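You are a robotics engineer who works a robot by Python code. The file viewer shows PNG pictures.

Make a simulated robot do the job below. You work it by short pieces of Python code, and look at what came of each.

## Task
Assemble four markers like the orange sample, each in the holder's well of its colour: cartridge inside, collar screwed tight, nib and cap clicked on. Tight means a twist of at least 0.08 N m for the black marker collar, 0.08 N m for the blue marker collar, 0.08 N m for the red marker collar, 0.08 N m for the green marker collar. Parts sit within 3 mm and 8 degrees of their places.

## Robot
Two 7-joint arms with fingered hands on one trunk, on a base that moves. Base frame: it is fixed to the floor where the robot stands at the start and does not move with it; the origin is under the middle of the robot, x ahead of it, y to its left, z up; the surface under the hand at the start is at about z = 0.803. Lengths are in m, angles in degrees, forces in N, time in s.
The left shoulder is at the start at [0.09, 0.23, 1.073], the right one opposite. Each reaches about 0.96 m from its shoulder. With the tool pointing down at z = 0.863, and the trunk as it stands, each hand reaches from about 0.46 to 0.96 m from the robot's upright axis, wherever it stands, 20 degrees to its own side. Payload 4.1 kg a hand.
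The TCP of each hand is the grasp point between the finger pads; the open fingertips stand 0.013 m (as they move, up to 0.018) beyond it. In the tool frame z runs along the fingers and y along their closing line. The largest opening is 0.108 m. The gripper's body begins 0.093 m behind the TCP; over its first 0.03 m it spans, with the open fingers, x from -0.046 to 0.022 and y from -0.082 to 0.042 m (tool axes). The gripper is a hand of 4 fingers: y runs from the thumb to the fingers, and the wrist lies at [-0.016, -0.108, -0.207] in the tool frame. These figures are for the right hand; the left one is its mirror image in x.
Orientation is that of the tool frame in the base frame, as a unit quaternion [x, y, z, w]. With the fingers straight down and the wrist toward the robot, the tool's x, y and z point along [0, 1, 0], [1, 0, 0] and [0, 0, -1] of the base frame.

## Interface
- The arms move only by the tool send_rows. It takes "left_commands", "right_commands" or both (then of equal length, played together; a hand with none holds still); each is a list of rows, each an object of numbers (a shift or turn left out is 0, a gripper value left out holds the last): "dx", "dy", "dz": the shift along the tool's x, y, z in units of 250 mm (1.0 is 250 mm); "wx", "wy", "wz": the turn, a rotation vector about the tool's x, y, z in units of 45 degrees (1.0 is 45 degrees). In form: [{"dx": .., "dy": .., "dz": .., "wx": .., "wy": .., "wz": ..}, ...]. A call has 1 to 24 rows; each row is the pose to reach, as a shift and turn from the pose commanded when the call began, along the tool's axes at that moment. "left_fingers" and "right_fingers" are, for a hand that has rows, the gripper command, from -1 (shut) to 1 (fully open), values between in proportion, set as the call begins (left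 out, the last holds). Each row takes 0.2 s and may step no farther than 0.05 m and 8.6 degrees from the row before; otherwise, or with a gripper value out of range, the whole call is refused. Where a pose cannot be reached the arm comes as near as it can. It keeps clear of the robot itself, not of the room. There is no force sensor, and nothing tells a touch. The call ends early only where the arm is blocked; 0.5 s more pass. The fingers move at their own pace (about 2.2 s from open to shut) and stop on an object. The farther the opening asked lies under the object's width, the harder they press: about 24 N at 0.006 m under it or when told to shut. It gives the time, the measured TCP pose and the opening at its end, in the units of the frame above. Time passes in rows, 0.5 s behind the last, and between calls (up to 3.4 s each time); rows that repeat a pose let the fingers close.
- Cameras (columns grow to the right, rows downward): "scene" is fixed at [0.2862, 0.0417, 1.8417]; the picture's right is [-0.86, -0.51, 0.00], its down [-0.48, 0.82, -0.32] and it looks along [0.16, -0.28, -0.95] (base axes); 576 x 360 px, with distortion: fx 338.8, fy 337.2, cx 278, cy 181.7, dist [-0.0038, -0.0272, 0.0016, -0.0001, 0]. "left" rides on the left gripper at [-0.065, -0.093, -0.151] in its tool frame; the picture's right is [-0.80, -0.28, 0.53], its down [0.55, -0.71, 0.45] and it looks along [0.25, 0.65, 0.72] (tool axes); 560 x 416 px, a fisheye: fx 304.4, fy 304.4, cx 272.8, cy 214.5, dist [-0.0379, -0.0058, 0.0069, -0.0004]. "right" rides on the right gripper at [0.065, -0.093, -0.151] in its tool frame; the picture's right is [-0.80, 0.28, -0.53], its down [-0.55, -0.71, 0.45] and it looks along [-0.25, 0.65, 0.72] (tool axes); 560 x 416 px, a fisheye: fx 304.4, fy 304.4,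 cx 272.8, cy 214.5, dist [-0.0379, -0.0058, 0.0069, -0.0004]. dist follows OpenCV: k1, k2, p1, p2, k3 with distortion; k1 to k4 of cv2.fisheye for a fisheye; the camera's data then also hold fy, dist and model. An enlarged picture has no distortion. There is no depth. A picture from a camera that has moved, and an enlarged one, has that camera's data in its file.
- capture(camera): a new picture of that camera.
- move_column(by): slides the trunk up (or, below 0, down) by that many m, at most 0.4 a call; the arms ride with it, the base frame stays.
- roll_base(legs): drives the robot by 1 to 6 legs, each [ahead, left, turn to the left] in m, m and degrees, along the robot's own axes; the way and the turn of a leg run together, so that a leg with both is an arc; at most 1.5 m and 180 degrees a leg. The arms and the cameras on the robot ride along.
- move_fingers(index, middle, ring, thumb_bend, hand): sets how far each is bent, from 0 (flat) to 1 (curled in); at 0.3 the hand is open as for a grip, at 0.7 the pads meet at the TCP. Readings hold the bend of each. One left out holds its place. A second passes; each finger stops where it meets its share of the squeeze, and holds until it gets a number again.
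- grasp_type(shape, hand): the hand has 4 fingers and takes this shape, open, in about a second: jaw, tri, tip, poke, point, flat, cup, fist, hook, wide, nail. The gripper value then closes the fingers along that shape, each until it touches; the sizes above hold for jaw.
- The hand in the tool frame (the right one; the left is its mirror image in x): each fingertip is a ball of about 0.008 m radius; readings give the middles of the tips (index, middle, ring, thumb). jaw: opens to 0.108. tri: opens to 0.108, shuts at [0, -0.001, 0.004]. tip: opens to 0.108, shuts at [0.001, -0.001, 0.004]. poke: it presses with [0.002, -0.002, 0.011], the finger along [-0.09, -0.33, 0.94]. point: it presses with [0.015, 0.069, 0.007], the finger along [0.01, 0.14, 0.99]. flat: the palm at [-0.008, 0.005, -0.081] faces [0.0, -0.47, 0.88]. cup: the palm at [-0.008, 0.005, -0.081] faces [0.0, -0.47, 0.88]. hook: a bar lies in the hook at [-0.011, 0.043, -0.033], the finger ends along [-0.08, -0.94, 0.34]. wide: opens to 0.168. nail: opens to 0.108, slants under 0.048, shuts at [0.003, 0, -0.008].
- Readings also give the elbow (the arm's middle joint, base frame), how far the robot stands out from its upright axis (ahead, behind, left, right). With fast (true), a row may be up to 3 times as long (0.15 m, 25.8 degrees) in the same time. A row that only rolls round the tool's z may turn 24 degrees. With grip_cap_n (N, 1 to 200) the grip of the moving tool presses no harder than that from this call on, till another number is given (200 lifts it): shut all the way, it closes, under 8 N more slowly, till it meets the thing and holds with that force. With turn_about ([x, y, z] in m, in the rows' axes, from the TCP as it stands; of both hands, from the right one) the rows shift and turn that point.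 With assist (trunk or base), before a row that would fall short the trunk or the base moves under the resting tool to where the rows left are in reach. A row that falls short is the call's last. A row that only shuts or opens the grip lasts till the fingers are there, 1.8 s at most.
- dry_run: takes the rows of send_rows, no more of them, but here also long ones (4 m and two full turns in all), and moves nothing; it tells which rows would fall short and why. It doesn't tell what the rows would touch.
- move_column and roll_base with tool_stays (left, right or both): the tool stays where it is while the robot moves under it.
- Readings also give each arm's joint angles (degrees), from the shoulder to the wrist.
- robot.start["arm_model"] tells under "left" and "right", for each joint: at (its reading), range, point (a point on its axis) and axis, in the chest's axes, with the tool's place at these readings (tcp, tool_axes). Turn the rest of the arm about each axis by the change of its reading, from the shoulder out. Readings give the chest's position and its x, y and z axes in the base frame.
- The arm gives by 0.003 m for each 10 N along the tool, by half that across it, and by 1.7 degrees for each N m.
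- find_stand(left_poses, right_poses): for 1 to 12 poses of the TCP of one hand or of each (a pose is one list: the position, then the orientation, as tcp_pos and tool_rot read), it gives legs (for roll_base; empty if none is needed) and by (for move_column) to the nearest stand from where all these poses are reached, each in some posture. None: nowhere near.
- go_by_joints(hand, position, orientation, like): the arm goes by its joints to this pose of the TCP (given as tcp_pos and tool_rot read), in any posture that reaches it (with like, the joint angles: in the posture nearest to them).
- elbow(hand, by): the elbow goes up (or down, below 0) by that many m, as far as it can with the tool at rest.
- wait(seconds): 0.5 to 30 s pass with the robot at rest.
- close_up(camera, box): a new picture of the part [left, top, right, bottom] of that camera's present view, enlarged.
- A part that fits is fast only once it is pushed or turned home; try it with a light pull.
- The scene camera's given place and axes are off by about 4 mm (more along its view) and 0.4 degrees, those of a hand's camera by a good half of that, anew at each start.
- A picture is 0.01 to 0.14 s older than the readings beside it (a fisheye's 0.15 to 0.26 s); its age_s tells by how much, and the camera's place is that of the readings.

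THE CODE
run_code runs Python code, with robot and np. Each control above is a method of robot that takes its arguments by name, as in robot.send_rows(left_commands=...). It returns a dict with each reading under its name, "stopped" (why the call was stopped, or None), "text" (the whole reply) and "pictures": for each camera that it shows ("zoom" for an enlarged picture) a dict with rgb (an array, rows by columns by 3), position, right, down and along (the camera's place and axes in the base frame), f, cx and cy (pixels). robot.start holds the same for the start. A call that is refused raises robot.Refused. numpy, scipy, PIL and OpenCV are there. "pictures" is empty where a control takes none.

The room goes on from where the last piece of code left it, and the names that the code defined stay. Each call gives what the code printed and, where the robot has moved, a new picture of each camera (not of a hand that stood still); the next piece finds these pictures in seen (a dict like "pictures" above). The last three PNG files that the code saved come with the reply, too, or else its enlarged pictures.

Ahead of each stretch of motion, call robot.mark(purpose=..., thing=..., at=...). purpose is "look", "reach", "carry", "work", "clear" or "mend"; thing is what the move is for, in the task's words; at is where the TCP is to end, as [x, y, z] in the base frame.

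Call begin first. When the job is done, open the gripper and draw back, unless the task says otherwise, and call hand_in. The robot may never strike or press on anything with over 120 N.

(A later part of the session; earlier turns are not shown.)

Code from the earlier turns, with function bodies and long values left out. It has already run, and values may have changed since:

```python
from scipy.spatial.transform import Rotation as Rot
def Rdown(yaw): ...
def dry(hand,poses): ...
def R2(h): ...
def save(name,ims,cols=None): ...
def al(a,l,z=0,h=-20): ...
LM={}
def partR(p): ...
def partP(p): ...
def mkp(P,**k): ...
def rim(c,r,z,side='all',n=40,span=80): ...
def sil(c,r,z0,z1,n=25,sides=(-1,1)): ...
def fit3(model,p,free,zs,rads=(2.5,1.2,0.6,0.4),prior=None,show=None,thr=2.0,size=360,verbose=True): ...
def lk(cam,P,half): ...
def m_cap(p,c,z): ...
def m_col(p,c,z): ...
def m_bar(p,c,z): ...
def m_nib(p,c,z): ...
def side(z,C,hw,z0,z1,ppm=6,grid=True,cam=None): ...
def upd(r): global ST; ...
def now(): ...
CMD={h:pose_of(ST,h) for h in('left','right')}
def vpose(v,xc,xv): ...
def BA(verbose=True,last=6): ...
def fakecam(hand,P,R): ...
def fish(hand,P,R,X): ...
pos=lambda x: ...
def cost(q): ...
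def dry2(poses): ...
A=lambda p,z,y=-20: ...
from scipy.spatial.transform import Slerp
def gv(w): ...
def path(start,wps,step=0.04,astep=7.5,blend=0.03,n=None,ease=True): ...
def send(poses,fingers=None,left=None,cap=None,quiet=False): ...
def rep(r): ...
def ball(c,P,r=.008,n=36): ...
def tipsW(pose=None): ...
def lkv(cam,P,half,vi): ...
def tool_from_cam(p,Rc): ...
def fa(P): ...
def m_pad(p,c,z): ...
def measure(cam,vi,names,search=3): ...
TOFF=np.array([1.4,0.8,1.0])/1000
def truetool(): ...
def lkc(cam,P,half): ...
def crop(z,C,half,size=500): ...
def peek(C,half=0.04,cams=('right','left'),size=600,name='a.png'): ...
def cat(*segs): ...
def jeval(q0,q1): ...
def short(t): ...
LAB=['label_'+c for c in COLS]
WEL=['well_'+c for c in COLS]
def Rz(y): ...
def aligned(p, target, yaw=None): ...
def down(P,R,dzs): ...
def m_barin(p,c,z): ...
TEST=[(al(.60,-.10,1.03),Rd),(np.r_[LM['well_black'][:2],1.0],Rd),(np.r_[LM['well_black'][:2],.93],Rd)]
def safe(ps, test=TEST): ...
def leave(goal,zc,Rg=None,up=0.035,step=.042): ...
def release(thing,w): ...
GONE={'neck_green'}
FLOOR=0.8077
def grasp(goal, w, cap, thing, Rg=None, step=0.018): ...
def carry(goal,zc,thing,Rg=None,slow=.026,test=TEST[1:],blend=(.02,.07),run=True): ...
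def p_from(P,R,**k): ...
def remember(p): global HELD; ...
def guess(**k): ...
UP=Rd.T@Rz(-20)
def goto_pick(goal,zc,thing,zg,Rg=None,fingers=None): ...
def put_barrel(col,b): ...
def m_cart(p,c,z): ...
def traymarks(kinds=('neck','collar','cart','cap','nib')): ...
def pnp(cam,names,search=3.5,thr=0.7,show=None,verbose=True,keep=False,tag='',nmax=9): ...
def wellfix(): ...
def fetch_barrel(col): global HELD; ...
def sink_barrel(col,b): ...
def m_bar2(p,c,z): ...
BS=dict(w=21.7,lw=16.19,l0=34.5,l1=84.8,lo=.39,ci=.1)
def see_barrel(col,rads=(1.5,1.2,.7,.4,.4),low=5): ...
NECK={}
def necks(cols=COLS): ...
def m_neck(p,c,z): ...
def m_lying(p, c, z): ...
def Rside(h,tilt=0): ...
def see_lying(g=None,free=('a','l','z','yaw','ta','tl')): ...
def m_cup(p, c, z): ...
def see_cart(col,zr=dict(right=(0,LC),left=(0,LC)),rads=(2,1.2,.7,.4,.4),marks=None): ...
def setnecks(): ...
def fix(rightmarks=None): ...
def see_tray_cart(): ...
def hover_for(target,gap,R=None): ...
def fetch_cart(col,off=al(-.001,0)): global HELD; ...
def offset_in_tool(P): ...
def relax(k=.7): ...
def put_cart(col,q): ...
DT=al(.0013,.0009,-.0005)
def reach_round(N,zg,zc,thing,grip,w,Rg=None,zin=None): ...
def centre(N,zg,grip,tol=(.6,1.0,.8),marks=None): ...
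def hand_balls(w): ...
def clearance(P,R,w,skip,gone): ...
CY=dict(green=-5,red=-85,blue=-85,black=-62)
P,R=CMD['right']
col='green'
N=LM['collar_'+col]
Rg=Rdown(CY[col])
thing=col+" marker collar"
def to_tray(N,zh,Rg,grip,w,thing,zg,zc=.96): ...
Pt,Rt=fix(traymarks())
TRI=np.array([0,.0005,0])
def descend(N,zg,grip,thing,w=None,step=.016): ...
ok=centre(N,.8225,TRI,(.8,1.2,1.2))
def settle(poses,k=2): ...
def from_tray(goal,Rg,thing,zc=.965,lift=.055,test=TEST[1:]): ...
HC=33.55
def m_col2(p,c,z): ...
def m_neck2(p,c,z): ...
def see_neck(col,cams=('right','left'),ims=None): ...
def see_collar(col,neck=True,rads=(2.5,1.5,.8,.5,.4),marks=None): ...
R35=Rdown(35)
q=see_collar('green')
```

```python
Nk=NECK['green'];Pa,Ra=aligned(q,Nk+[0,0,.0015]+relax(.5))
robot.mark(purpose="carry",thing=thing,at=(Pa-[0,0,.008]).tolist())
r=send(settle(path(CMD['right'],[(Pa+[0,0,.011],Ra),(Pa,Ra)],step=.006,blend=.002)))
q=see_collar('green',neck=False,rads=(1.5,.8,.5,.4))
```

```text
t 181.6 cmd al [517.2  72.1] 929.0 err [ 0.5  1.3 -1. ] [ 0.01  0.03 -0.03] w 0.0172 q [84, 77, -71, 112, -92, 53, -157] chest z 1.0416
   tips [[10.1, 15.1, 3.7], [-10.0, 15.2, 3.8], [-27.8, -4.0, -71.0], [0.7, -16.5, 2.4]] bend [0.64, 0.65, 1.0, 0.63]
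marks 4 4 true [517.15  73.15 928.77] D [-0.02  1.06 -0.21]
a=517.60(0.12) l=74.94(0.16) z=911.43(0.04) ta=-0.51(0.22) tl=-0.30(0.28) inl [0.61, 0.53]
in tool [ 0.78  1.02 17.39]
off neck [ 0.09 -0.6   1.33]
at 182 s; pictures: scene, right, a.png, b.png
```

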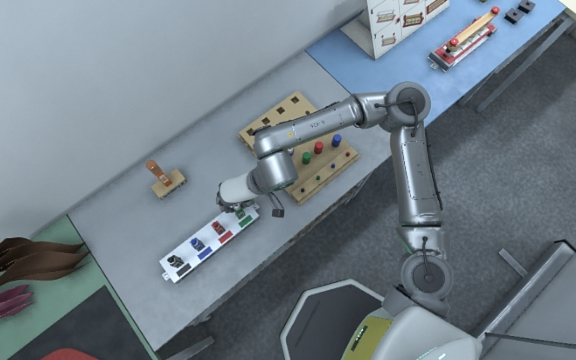

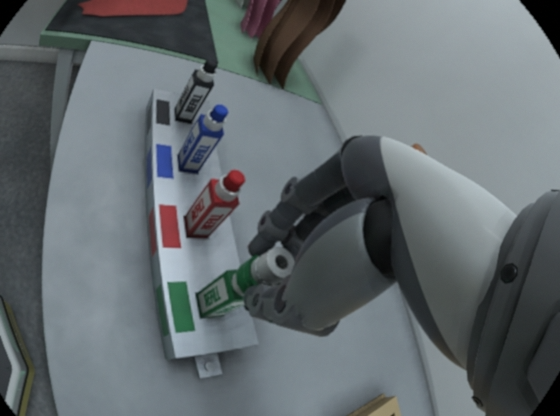

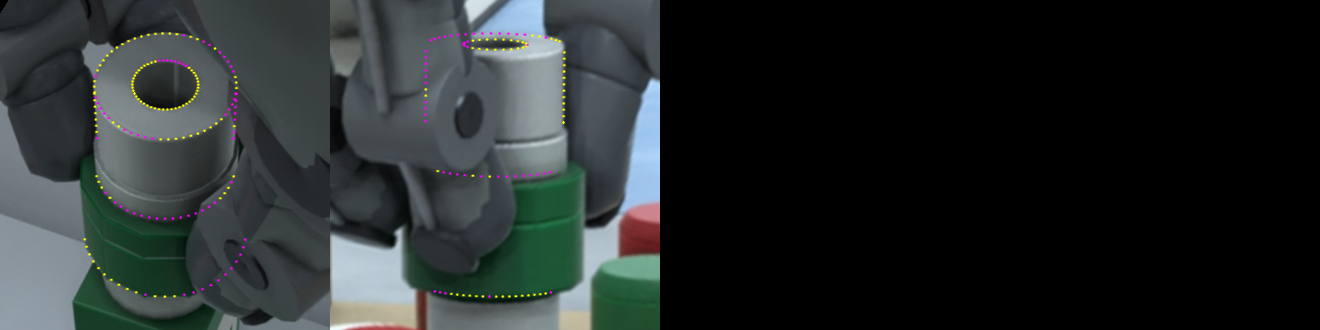

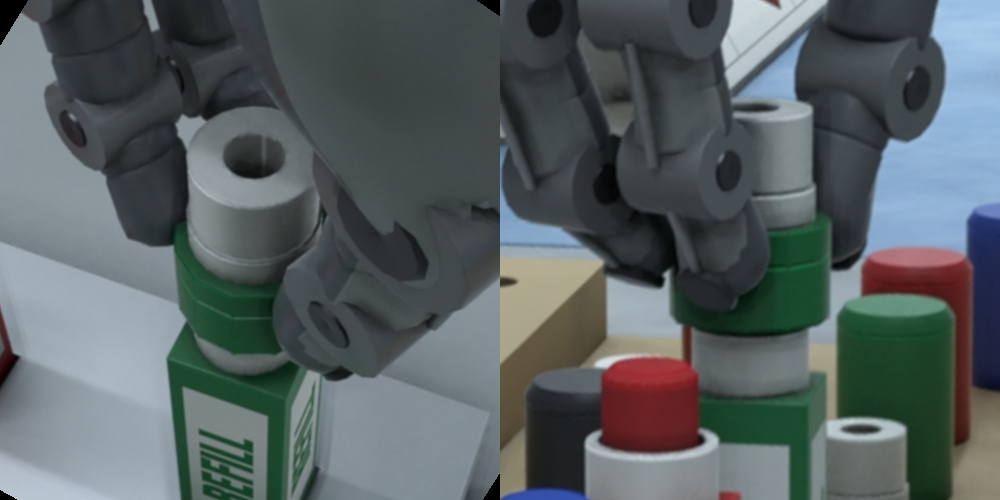

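```python
Pa,Ra=aligned(q,Nk+[0,0,.0013])
r=send(down(Pa,Ra,[0,1.5,3.5,5.5,6,6,6]))
q=see_collar('green',neck=False,rads=(2.5,1.5,.8,.5,.4))
```

```text
t 183.5 cmd al [517.2  72.8] 923.0 err [0.1 0.  2.8] [-0.03 -0.34 -0.03] w 0.0176 q [84, 77, -71, 112, -92, 53, -157] chest z 1.0416
   tips [[9.6, 15.3, 4.0], [-9.9, 13.9, 4.5], [-27.8, -4.0, -71.0], [-0.2, -17.8, 3.0]] bend [0.64, 0.65, 1.0, 0.63]
marks 4 4 true [517.43  74.68 925.38] D [0.2  1.89 2.42]
a=517.41(0.13) l=76.79(0.12) z=909.24(0.04) ta=0.13(0.26) tl=-3.56(0.22) inl [0.56, 0.49]
in tool [ 1.28  1.15 16.18]
off neck [-0.1   1.24 -0.86]
at 184 s; pictures: scene, right, a.png, b.png
```

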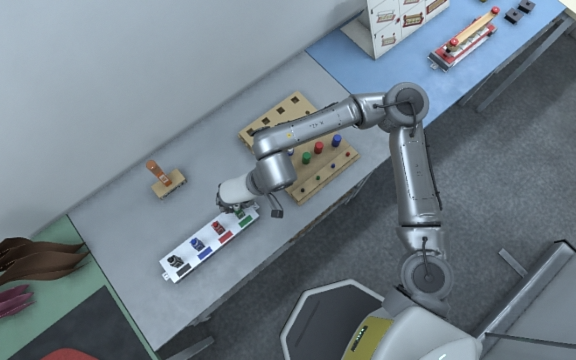

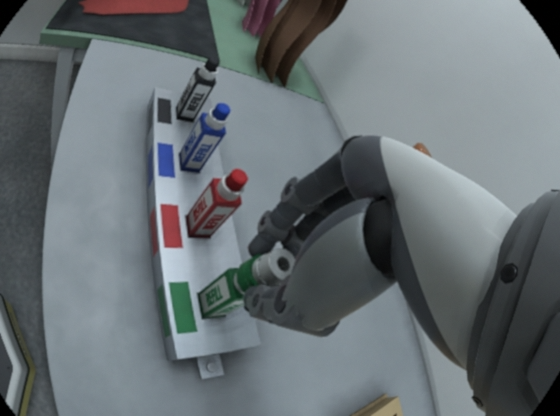

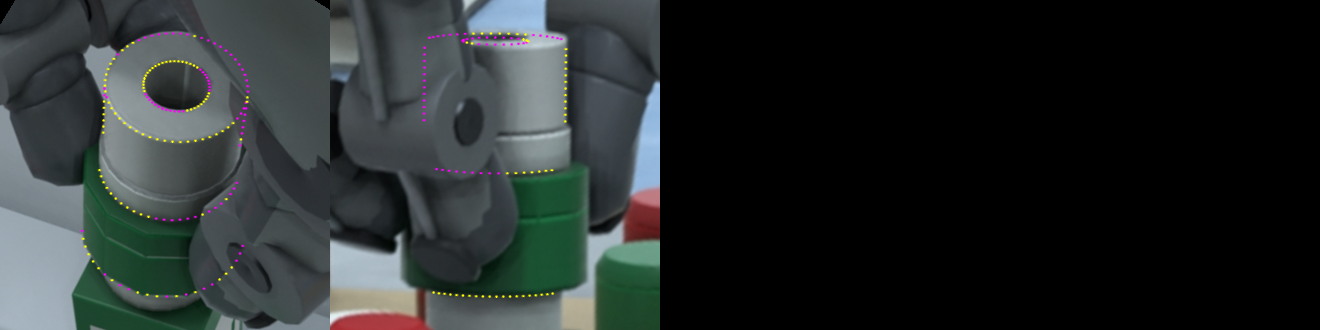

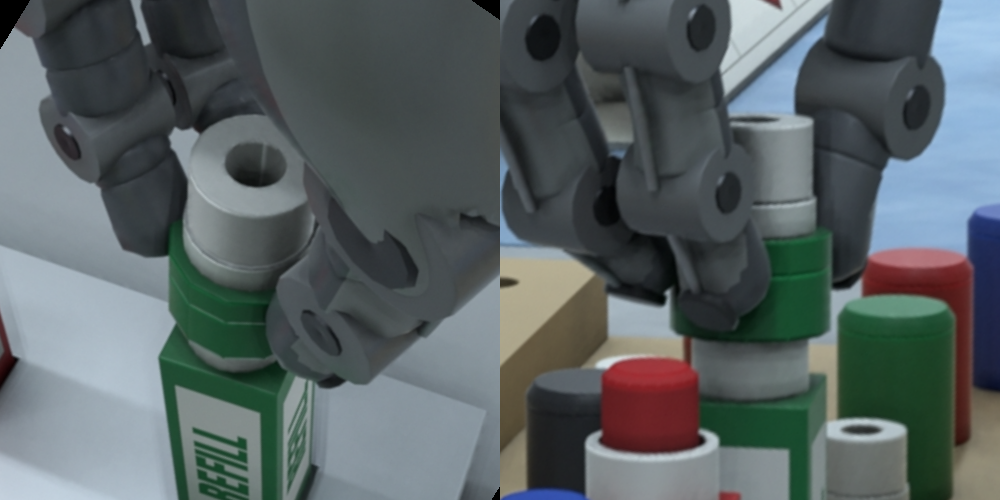

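```python
def see_marker(col,ims=None,cams=('right','left'),init=None):
    W=LM['well_'+col];zs=[dict(lkc(c,W+[0,0,.035],0.045),low=40) for c in cams]
    b=fit3(m_bar2,init or mkp(np.r_[W[:2],FLOOR+.0002],**BS),['a','l','z','ta','tl','yaw'],zs,rads=(2,1.2,.7,.4,.4),show=ims,size=450)
    top=partP(b)+partR(b)[:,2]*.1021;print('neck top',fa(top),'off well',fa(top-W));return b,top
ims=[];b,top=see_marker('green',ims);save('a.png',ims)
print('collar - neck',fa(partP(q)-top))
save('b.png',[crop(lkc(c,top,.03),top,.02,700) for c in('right','left')])
```

```text
Traceback (most recent call last):
  File "code15", line 49, in fit3
    s=least_squares(lambda d:f(x0+d),np.zeros(len(free)),diff_step=None,x_scale=1.0,max_nfev=25,jac=lambda d:np.array([(f(x0+d+1e-3*e)-f(x0+d-1e-3*e))/2e-3 for e in np.eye(len(free))]).T)
  File "code15", line 49, in <lambda>
    s=least_squares(lambda d:f(x0+d),np.zeros(len(free)),diff_step=None,x_scale=1.0,max_nfev=25,jac=lambda d:np.array([(f(x0+d+1e-3*e)-f(x0+d-1e-3*e))/2e-3 for e in np.eye(len(free))]).T)
                             ~^^^^^^
  File "code15", line 46, in f
    e=np.concatenate(res(x))/s0;w=np.concatenate([d[2] for d in data])
                     ~~~^^^
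  File "code15", line 43, in res
    return [((proj(z,curves(model,q,z)[0])-d[0])*d[1]).sum(1)/d[3] for z,d in zip(zs,data)]
              ~~~~~~~~~~~~~~~~~~~~~~~~~~~~^~~~~
ValueError: operands could not be broadcast together with shapes (180,2) (120,2)
at 184 s; pictures: 1310_zoom.png, 1311_zoom.png
```

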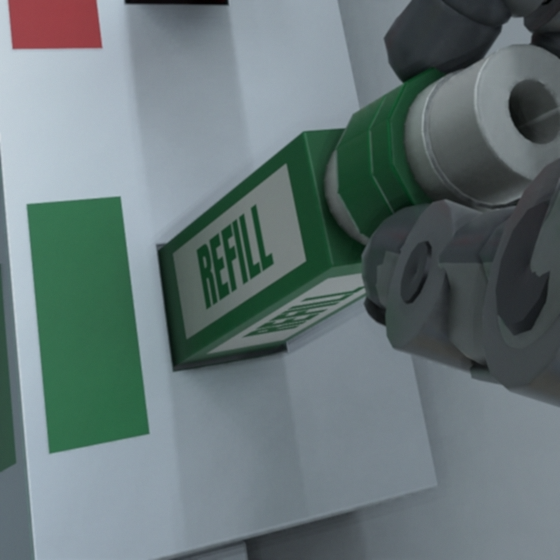

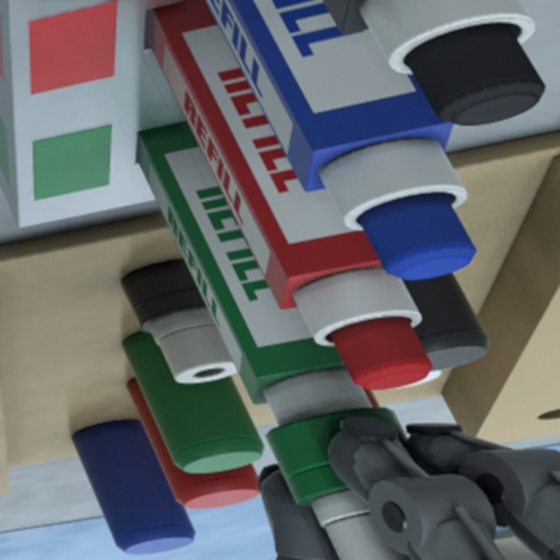

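```python
_m_bar2=m_bar2
def m_bar3(p,c,z): return _m_bar2(p,z['c0'],z)
def see_marker(col,ims=None,cams=('right','left'),init=None):
    W=LM['well_'+col];zs=[dict(lkc(c,W+[0,0,.035],0.045),low=40) for c in cams]
    for z in zs: z['c0']=Rz(-20).T@(z['position']-W)*1000
    b=fit3(m_bar3,init or mkp(np.r_[W[:2],FLOOR+.0002],**BS),['a','l','z','ta','tl','yaw'],zs,rads=(2,1.2,.7,.4,.4),show=ims,size=450,prior=dict(a=1,l=1))
    top=partP(b)+partR(b)[:,2]*.1021;print('neck top',fa(top),'off well',fa(top-W));return b,top
ims=[];b,top=see_marker('green',ims);save('a.png',ims)
print('collar - neck',fa(partP(q)-top))
save('b.png',[crop(lkc(c,top,.03),top,.02,700) for c in('right','left')])
```

```text
a=517.36(0.11) l=75.54(0.14) z=808.37(0.08) ta=-0.16(0.10) tl=1.03(0.14) yaw=-19.41(0.13) inl [0.93, 0.57]
neck top [517.08  77.38 910.45] off well [-0.73  1.65 74.81]
collar - neck [ 0.33 -0.59 -1.21]
at 184 s; pictures: a.png, b.png
```

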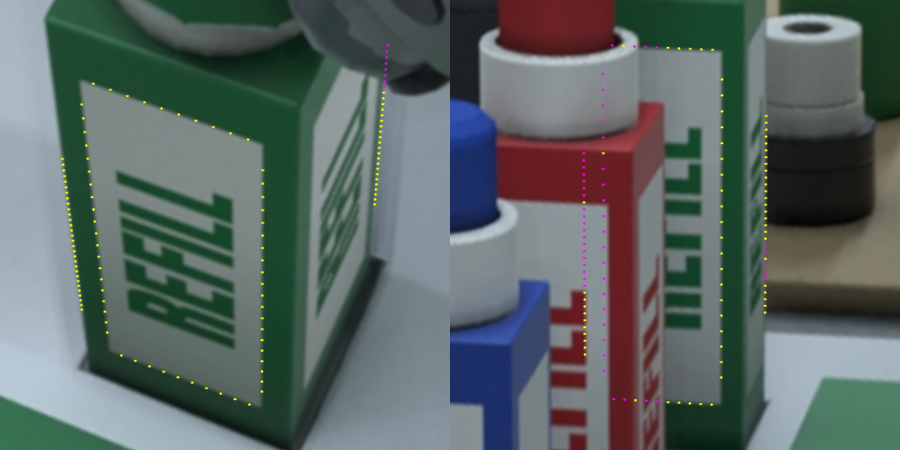

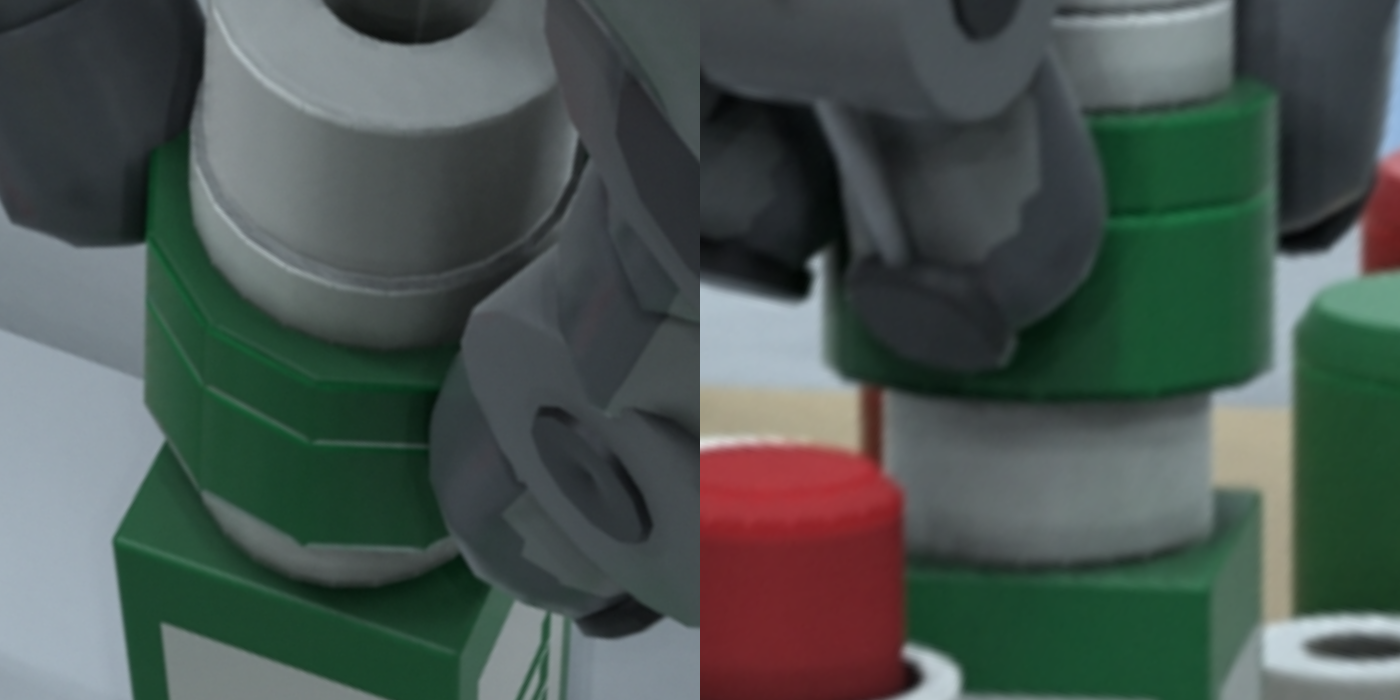

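```python
def about(pivot,dR=np.eye(3),shift=(0,0,0),base=None,D=None):
    # commanded pose after turning the true hand by dR about pivot (true frame) and shifting it
    P,R=base or CMD['right'];D=truetool()[0]-CMD['right'][0] if D is None else D
    return np.array(pivot)+dR@(P+D-pivot)+np.array(shift)-D,dR@R
def tiltR(ta,tl): return Rot.from_rotvec(np.r_[R2(-20)@np.radians([-tl,ta]),0]).as_matrix()
C=partP(q)
ps=[about(C,tiltR(0,-.8),al(0,.0002,.0012)),about(C,tiltR(0,-1.5),al(0,.0006,.0024)),about(C,tiltR(0,-1.5),al(0,.0011,.0028))]
robot.mark(purpose="mend",thing=thing,at=ps[-1][0].tolist())
r=send(ps+ps[-1:]*2)
q=see_collar('green',neck=False,rads=(2,1.5,.8,.5,.4));b,top=see_marker('green');print('collar - neck',fa(partP(q)-top))
```

```text
t 185.0 cmd al [517.2  73.5] 925.7 err [-0.1 -1.1  1.4] [-0.05  0.1  -0.01] w 0.018 q [83, 78, -71, 112, -91, 52, -157] chest z 1.0416
   tips [[8.2, 16.0, 4.0], [-9.9, 13.9, 4.5], [-27.8, -4.0, -71.0], [-0.2, -17.8, 3.0]] bend [0.64, 0.66, 1.0, 0.62]
marks 4 4 true [517.43  73.8  925.89] D [0.2  0.33 0.19]
a=517.03(0.14) l=75.42(0.14) z=909.86(0.05) ta=0.10(0.28) tl=-2.90(0.26) inl [0.63, 0.46]
in tool [ 0.98  0.3  16.08]
off neck [-0.49 -0.13 -0.24]
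a=517.28(0.10) l=75.69(0.10) z=808.31(0.08) ta=-0.12(0.09) tl=0.29(0.10) yaw=-19.41(0.13) inl [0.89, 0.54]
neck top [517.07  76.21 910.41] off well [-0.74  0.48 74.77]
collar - neck [-0.04 -0.79 -0.55]
at 185 s; pictures: scene, a.png, b.png
```

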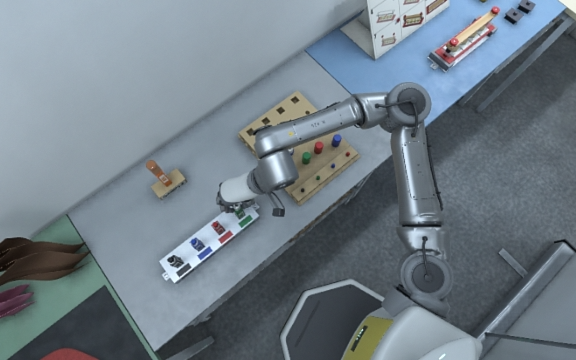

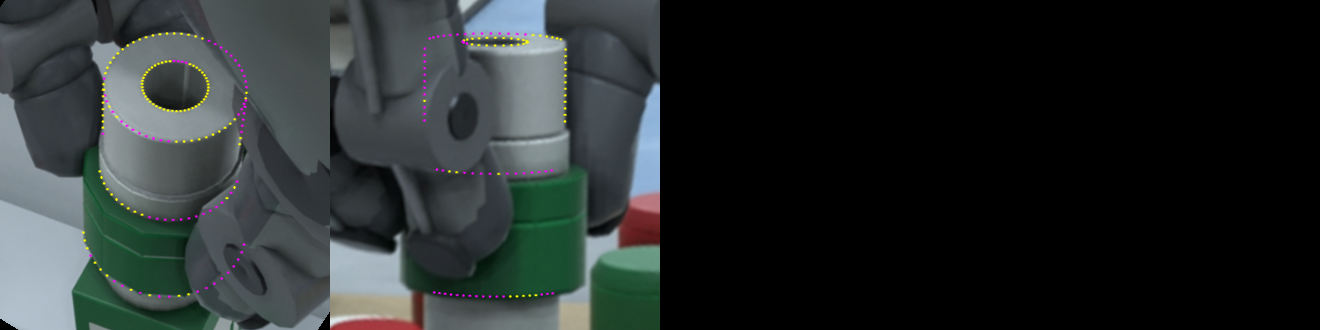

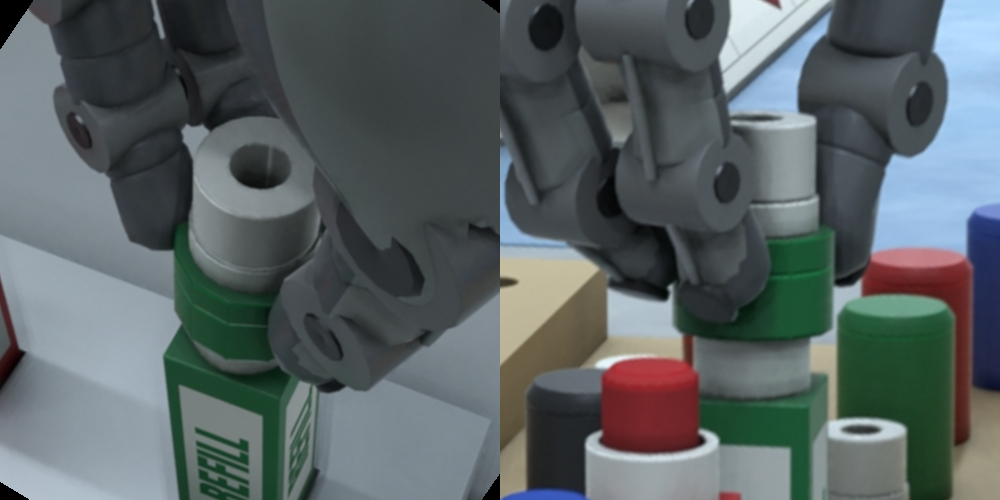

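```python
C=partP(q)
ps=[about(C,tiltR(0,-.5),al(0,.0005,.0004)),about(C,tiltR(0,-1),al(0.0001,.0018,.0005))]
r=send(ps+ps[-1:]*2)
q=see_collar('green',neck=False,rads=(2,1.5,.8,.5,.4));b,top=see_marker('green');print('collar - neck',fa(partP(q)-top))
```

```text
t 186.3 cmd al [517.3  75. ] 926.2 err [-1.5 -0.7  0.4] [-0.07  0.22 -0.05] w 0.0177 q [82, 78, -70, 112, -91, 51, -157] chest z 1.0415
   tips [[11.3, 16.1, 4.3], [-9.9, 13.9, 4.5], [-27.8, -4.0, -71.0], [-0.2, -17.8, 3.0]] bend [0.64, 0.65, 1.0, 0.63]
marks 4 4 true [517.29  75.54 926.27] D [-0.04  0.56  0.1 ]
a=517.09(0.13) l=77.56(0.15) z=909.87(0.05) ta=0.08(0.26) tl=-3.45(0.27) inl [0.62, 0.43]
in tool [ 0.87  0.5  16.5 ]
off neck [-0.43  2.02 -0.23]
a=517.36(0.10) l=75.62(0.10) z=808.51(0.08) ta=-0.13(0.10) tl=1.47(0.10) yaw=-19.37(0.13) inl [0.89, 0.45]
neck top [517.13  78.24 910.58] off well [-0.68  2.51 74.94]
collar - neck [-0.04 -0.68 -0.71]
at 186 s; pictures: scene, a.png, b.png
```

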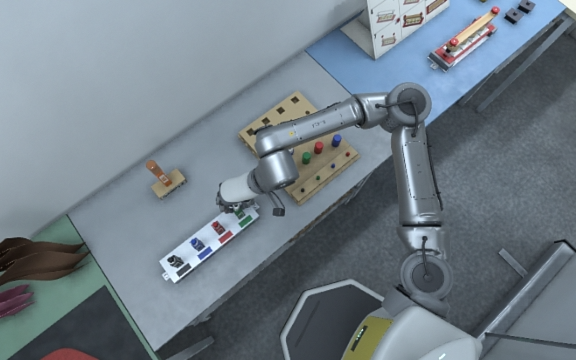

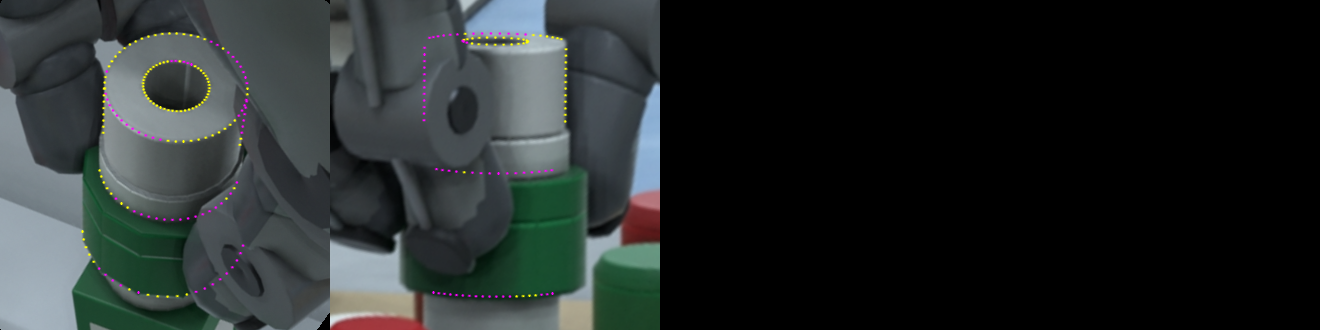

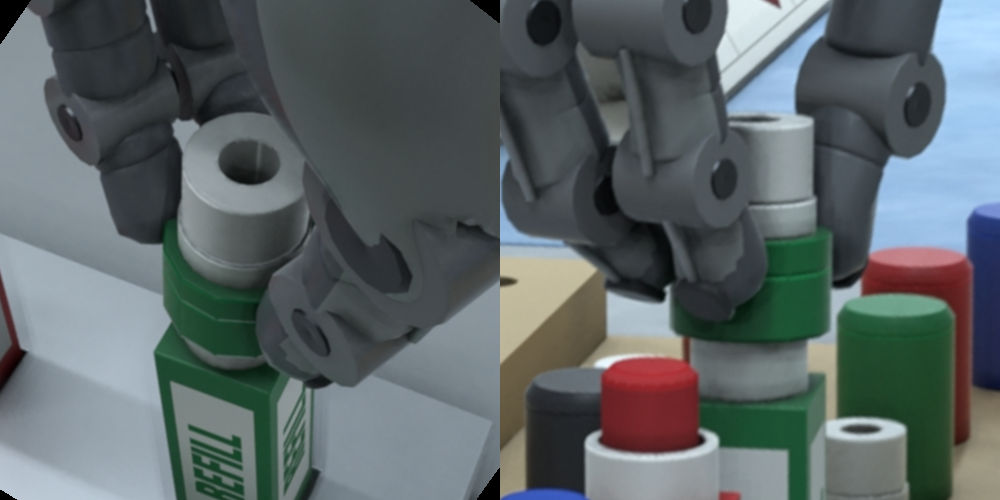

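```python
C=partP(q)
ps=[about(C,tiltR(0,-.5),al(0,0,.0006)),about(C,tiltR(0,-1),al(0,0,.0011))]
r=send(ps+ps[-1:]*2)
q=see_collar('green',neck=False,rads=(2,1.5,.8,.5,.4));b,top=see_marker('green',init=b);print('collar - neck',fa(partP(q)-top))
```

```text
t 187.6 cmd al [517.3  74.7] 927.2 err [-0.3  0.2 -0. ] [-0.2   0.13  0.06] w 0.0179 q [82, 78, -70, 113, -91, 50, -157] chest z 1.0416
   tips [[11.3, 16.1, 4.3], [-9.9, 13.9, 4.5], [-27.8, -4.0, -71.0], [-0.2, -17.8, 3.0]] bend [0.64, 0.65, 1.0, 0.62]
marks 4 4 true [516.84  75.51 926.69] D [-0.49  0.81 -0.55]
a=516.78(0.12) l=77.80(0.15) z=910.17(0.05) ta=-0.11(0.23) tl=-4.04(0.26) inl [0.58, 0.45]
in tool [ 0.8   0.52 16.65]
off neck [-0.73  2.25  0.07]
a=517.26(0.10) l=75.69(0.10) z=808.36(0.08) ta=-0.09(0.10) tl=0.90(0.09) yaw=-19.91(0.12) inl [0.91, 0.53]
neck top [517.1   77.29 910.45] off well [-0.71  1.56 74.81]
collar - neck [-0.32  0.51 -0.28]
at 188 s; pictures: scene, a.png, b.png
```

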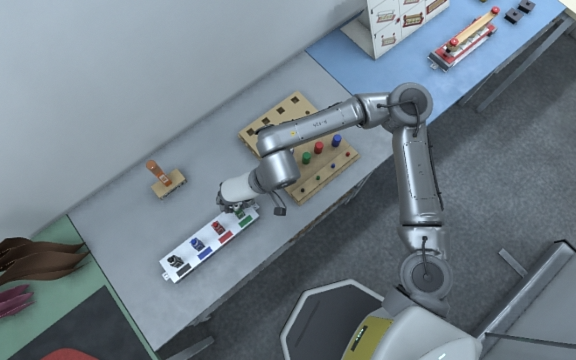

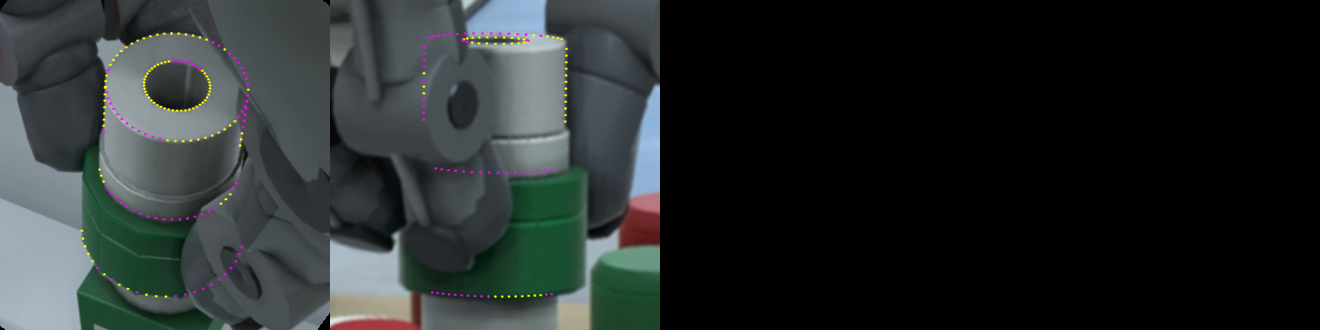

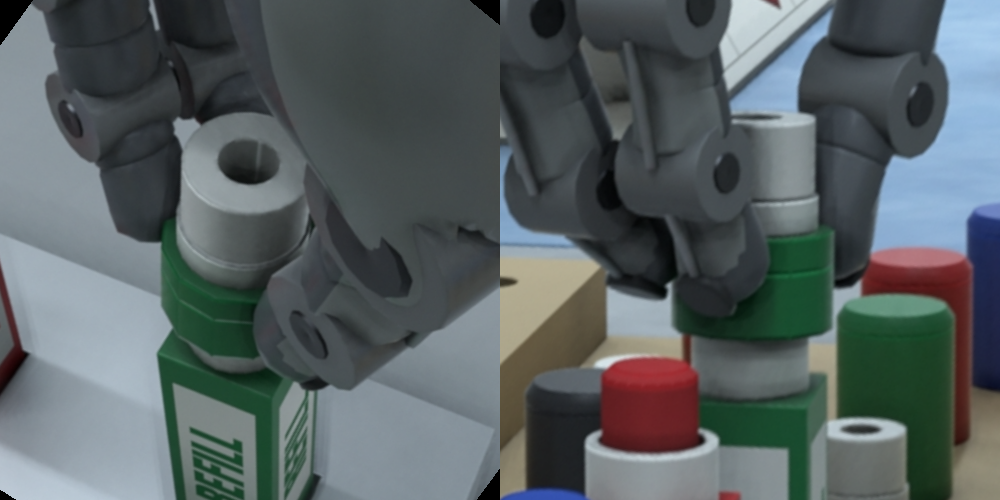

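```python
C=partP(q)
ps=[about(C,tiltR(0,.6),al(0.0001,0,-.0008)),about(C,tiltR(0,2.),al(0.0003,0,-.0018)),about(C,tiltR(0,3.5),al(.0005,-.0006,-.003)),about(C,tiltR(0,4.),al(.0007,-.0018,-.0045))]
robot.mark(purpose="carry",thing=thing,at=ps[-1][0].tolist())
r=send(ps+ps[-1:]*2)
q=see_collar('green',neck=False,rads=(2.5,1.5,.8,.5,.4));b,top=see_marker('green',init=b);print('collar - neck',fa(partP(q)-top))
```

```text
t 189.3 cmd al [518.   74.1] 922.9 err [-1.   1.1 -0.2] [-0.01  0.11  0.08] w 0.0183 q [84, 76, -71, 112, -92, 54, -157] chest z 1.0416
   tips [[11.3, 16.1, 4.3], [-9.9, 13.9, 4.5], [-27.8, -4.0, -71.0], [-0.2, -17.8, 3.0]] bend [0.64, 0.65, 1.0, 0.62]
marks 4 4 true [517.54  75.1  922.83] D [-0.49  1.05 -0.02]
a=517.11(0.13) l=76.20(0.16) z=906.40(0.04) ta=0.51(0.25) tl=-0.18(0.28) inl [0.62, 0.47]
in tool [ 1.05  0.27 16.44]
off neck [-0.4   0.65 -3.7 ]
a=517.58(0.11) l=76.21(0.14) z=808.24(0.09) ta=-0.09(0.10) tl=-0.07(0.14) yaw=-20.07(0.13) inl [0.92, 0.46]
neck top [517.43  76.09 910.34] off well [-0.38  0.36 74.7 ]
collar - neck [-0.32  0.12 -3.93]
at 189 s; pictures: scene, right, a.png, b.png
```

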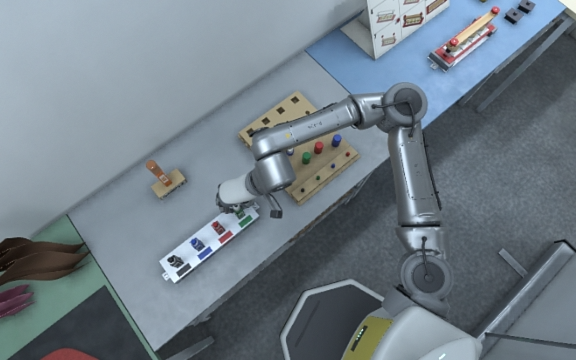

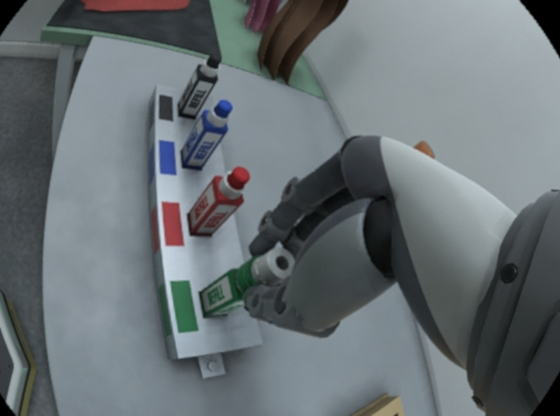

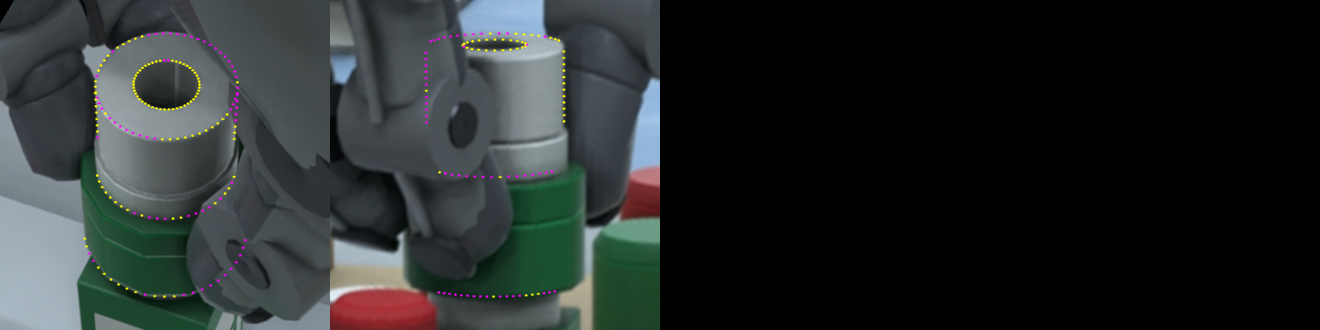

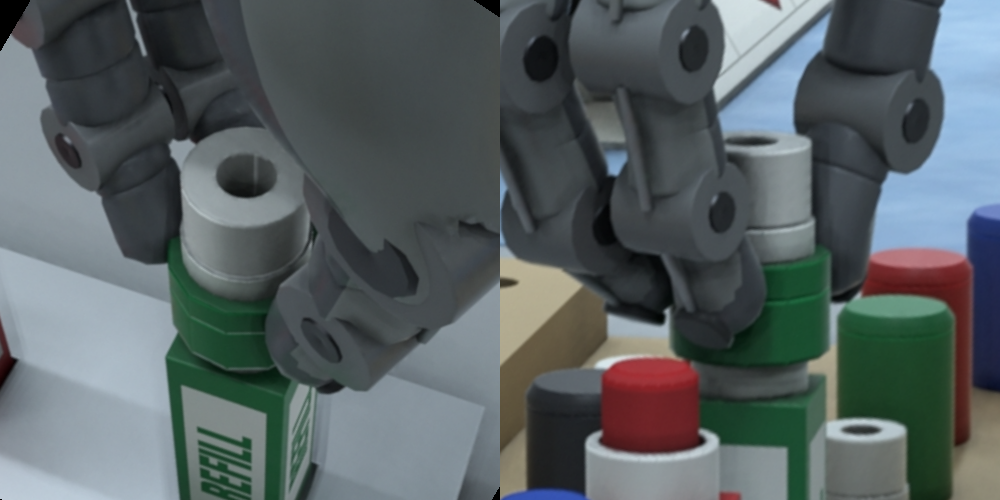

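```python
P,R=CMD['right'];P=P+al(.0003,-.0002)
r=send(down(P,R,[1.5,3,4.5,4.5,4.5]))
q=see_collar('green',neck=False,rads=(2.5,1.5,.8,.5,.4));b,top=see_marker('green',init=b);print('collar - neck',fa(partP(q)-top))
```

```text
t 190.8 cmd al [518.3  73.9] 918.4 err [-1.2  0.5  3.8] [-0.06  0.01  0.07] w 0.0184 q [84, 76, -71, 112, -92, 54, -157] chest z 1.0428
   tips [[9.2, 16.3, 3.6], [-9.9, 13.9, 4.5], [-27.8, -4.0, -71.0], [-0.2, -17.8, 3.0]] bend [0.64, 0.65, 1.0, 0.62]
marks 4 4 true [517.72  75.7  921.66] D [-0.61  1.84  3.31]
a=517.17(0.13) l=76.55(0.15) z=906.23(0.05) ta=0.74(0.25) tl=0.25(0.27) inl [0.63, 0.43]
in tool [ 0.99 -0.01 15.43]
off neck [-0.35  1.   -3.87]
a=517.52(0.12) l=76.11(0.14) z=808.13(0.09) ta=0.04(0.11) tl=0.19(0.14) yaw=-20.06(0.13) inl [0.92, 0.54]
neck top [517.59  76.45 910.23] off well [-0.22  0.72 74.6 ]
collar - neck [-0.42  0.1  -4.  ]
at 191 s; pictures: scene, a.png, b.png
```

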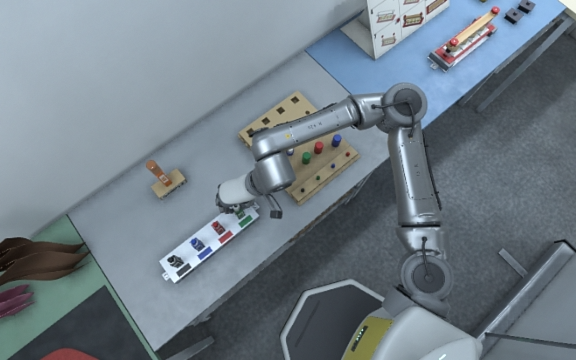

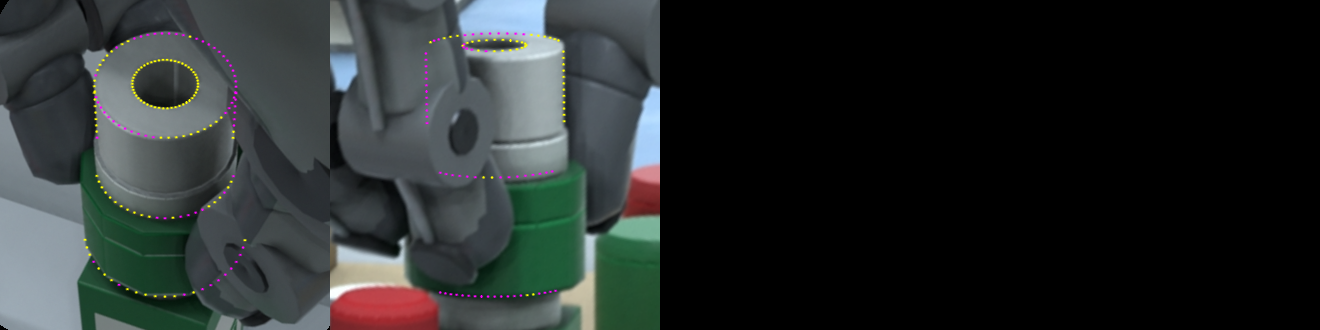

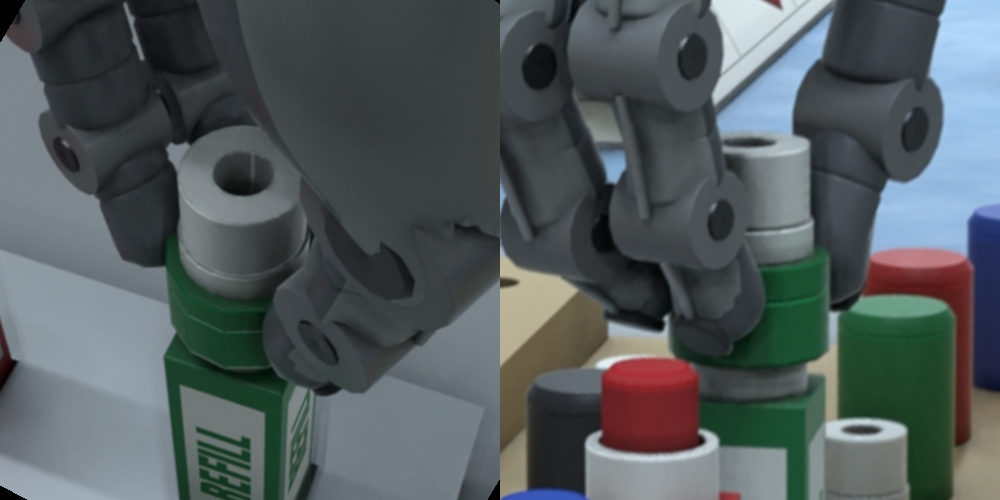

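```python
def D0():
    Pt,Rt=truetool();d=Pt-Rt@TOFF-CMD['right'][0];d[2]=0;return d
def yaw_of(R): return np.degrees(np.arctan2(R[1,1],R[0,1]))
def turn_path(C,deg,dz,centre_to=None,dz0=0,n=None,d0=None):
    P,R=CMD['right'];d0=D0() if d0 is None else d0;piv=np.r_[C[:2],P[2]]-d0
    sh=np.zeros(3) if centre_to is None else np.r_[(centre_to-C)[:2],0]
    n=n or int(np.ceil(abs(deg)/8.4+.9));w=np.ones(n);w[0]=.6;w[-1]=.5;f=np.cumsum(w)/w.sum()
    assert abs(deg)/w.sum()<8.55,(deg,n)
    return [(piv+Rz(deg*k)@(P-piv)+sh*min(1,3*k)+[0,0,dz*k+dz0*min(1,(i+1)/2)],Rz(deg*k)@R) for i,k in enumerate(f)]
W=LM['well_green'];print(fa(D0()))
robot.mark(purpose="work",thing=thing,at=[W[0],W[1],.918])
ps=turn_path(partP(q),-100,0,W,dz0=.0012,d0=np.zeros(3));r=send(ps+ps[-1:]*2)
q=see_collar('green',neck=False,rads=(2.5,1.5,.8,.5,.4));b,top=see_marker('green',init=b);print('collar - neck',fa(partP(q)-top),'D0',fa(D0()))
```

```text
[0.05 0.36 0.  ]
t 194.3 cmd al [515.  75.] 919.6 err [ 0.2 -0.5  2. ] [ 0.05 -0.09 -0.04] w 0.0189 q [110, 51, -97, 102, -94, 101, -47] chest z 1.044
   tips [[10.4, 15.8, 3.8], [-9.0, 13.8, 4.7], [-27.8, -4.0, -71.0], [-0.2, -17.8, 3.0]] bend [0.64, 0.65, 1.0, 0.62]
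marks 3 4 true [515.67  76.95 921.27] D [0.72 1.91 1.71]
a=516.97(0.15) l=77.24(0.15) z=905.85(0.05) ta=-1.03(0.28) tl=0.07(0.23) inl [0.59, 0.57]
in tool [ 1.17  0.33 15.42]
off neck [-0.55  1.69 -4.25]
a=517.72(0.11) l=75.93(0.13) z=808.04(0.10) ta=-0.62(0.11) tl=0.54(0.12) yaw=-21.48(0.14) inl [0.89, 0.51]
neck top [516.62  76.9  910.13] off well [-1.19  1.17 74.5 ]
collar - neck [ 0.34  0.34 -4.28] D0 [-0.86  1.5   0.  ]
at 194 s; pictures: scene, right, a.png, b.png
```

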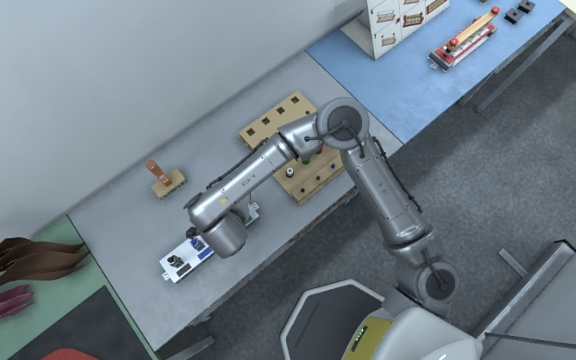

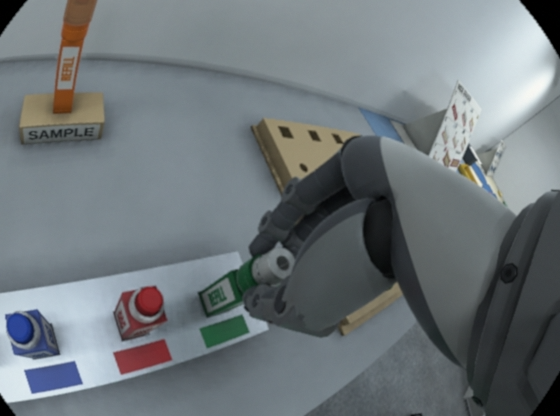

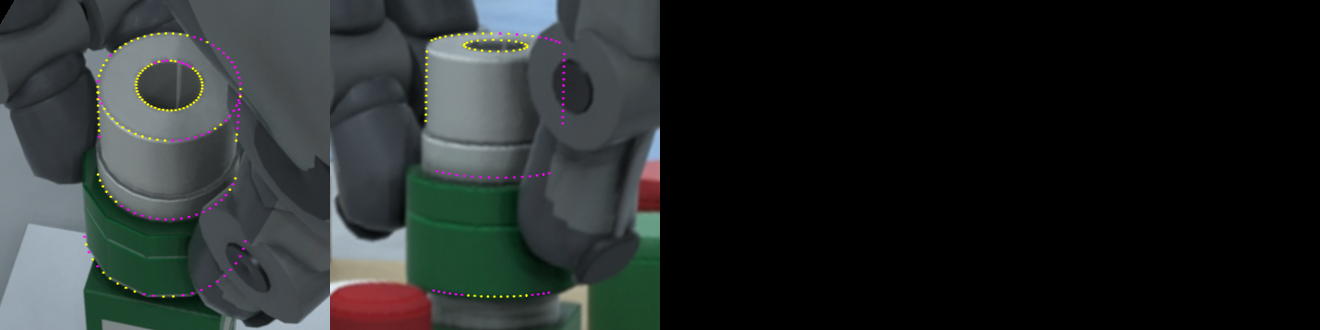

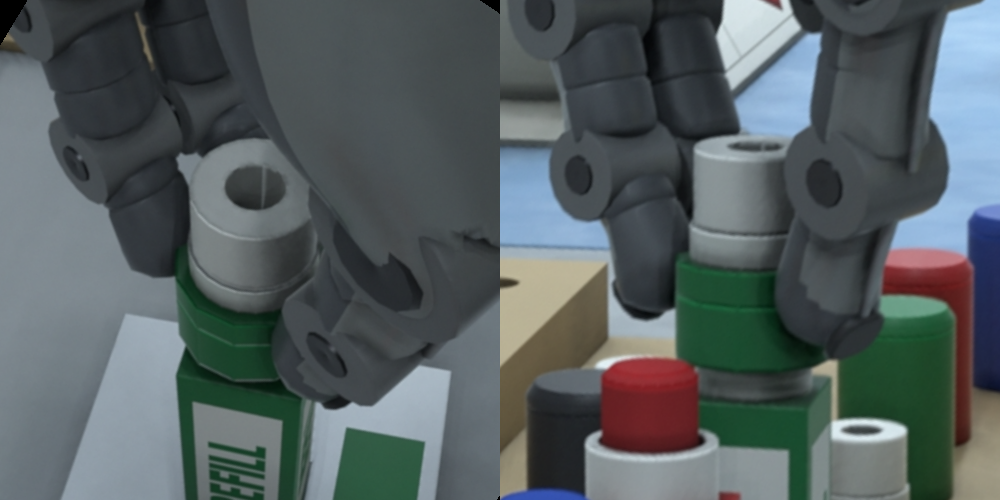

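```python
ps=turn_path(partP(q),-110,-.0005,W+al(-.0002,.0005),d0=np.zeros(3));print(short(dry('right',ps)))
r=send(ps+ps[-1:]*2);print('elbow',fa(np.array(r['right_elbow'])))
q=see_collar('green',neck=False,rads=(2.5,1.5,.8,.5,.4),marks=LAB+WEL[:0]+traymarks(('collar','cap')));print('D0',fa(D0()))
```

```text
every row is in reach
t 198.0 cmd al [516.2  78.9] 919.1 err [-1.2  0.2  2.6] [-0.22 -0.1   0.11] w 0.0187 q [110, 45, -119, 71, -35, 102, 26] chest z 1.0446
   tips [[10.4, 15.8, 3.8], [-9.0, 13.8, 4.7], [-27.8, -4.0, -71.0], [-1.1, -18.1, 3.1]] bend [0.65, 0.65, 1.0, 0.62]
elbow [ 439.42 -138.35 1220.  ]
marks 6 4 true [516.87  79.24 920.43] D [0.63 0.38 1.38]
a=517.39(0.14) l=77.80(0.14) z=905.26(0.04) ta=-1.10(0.28) tl=2.18(0.27) inl [0.61, 0.7]
in tool [ 1.57 -0.21 15.16]
off neck [-0.12  2.25 -4.84]
D0 [0.79 1.99 0.  ]
at 198 s; pictures: scene, right, a.png, b.png
```

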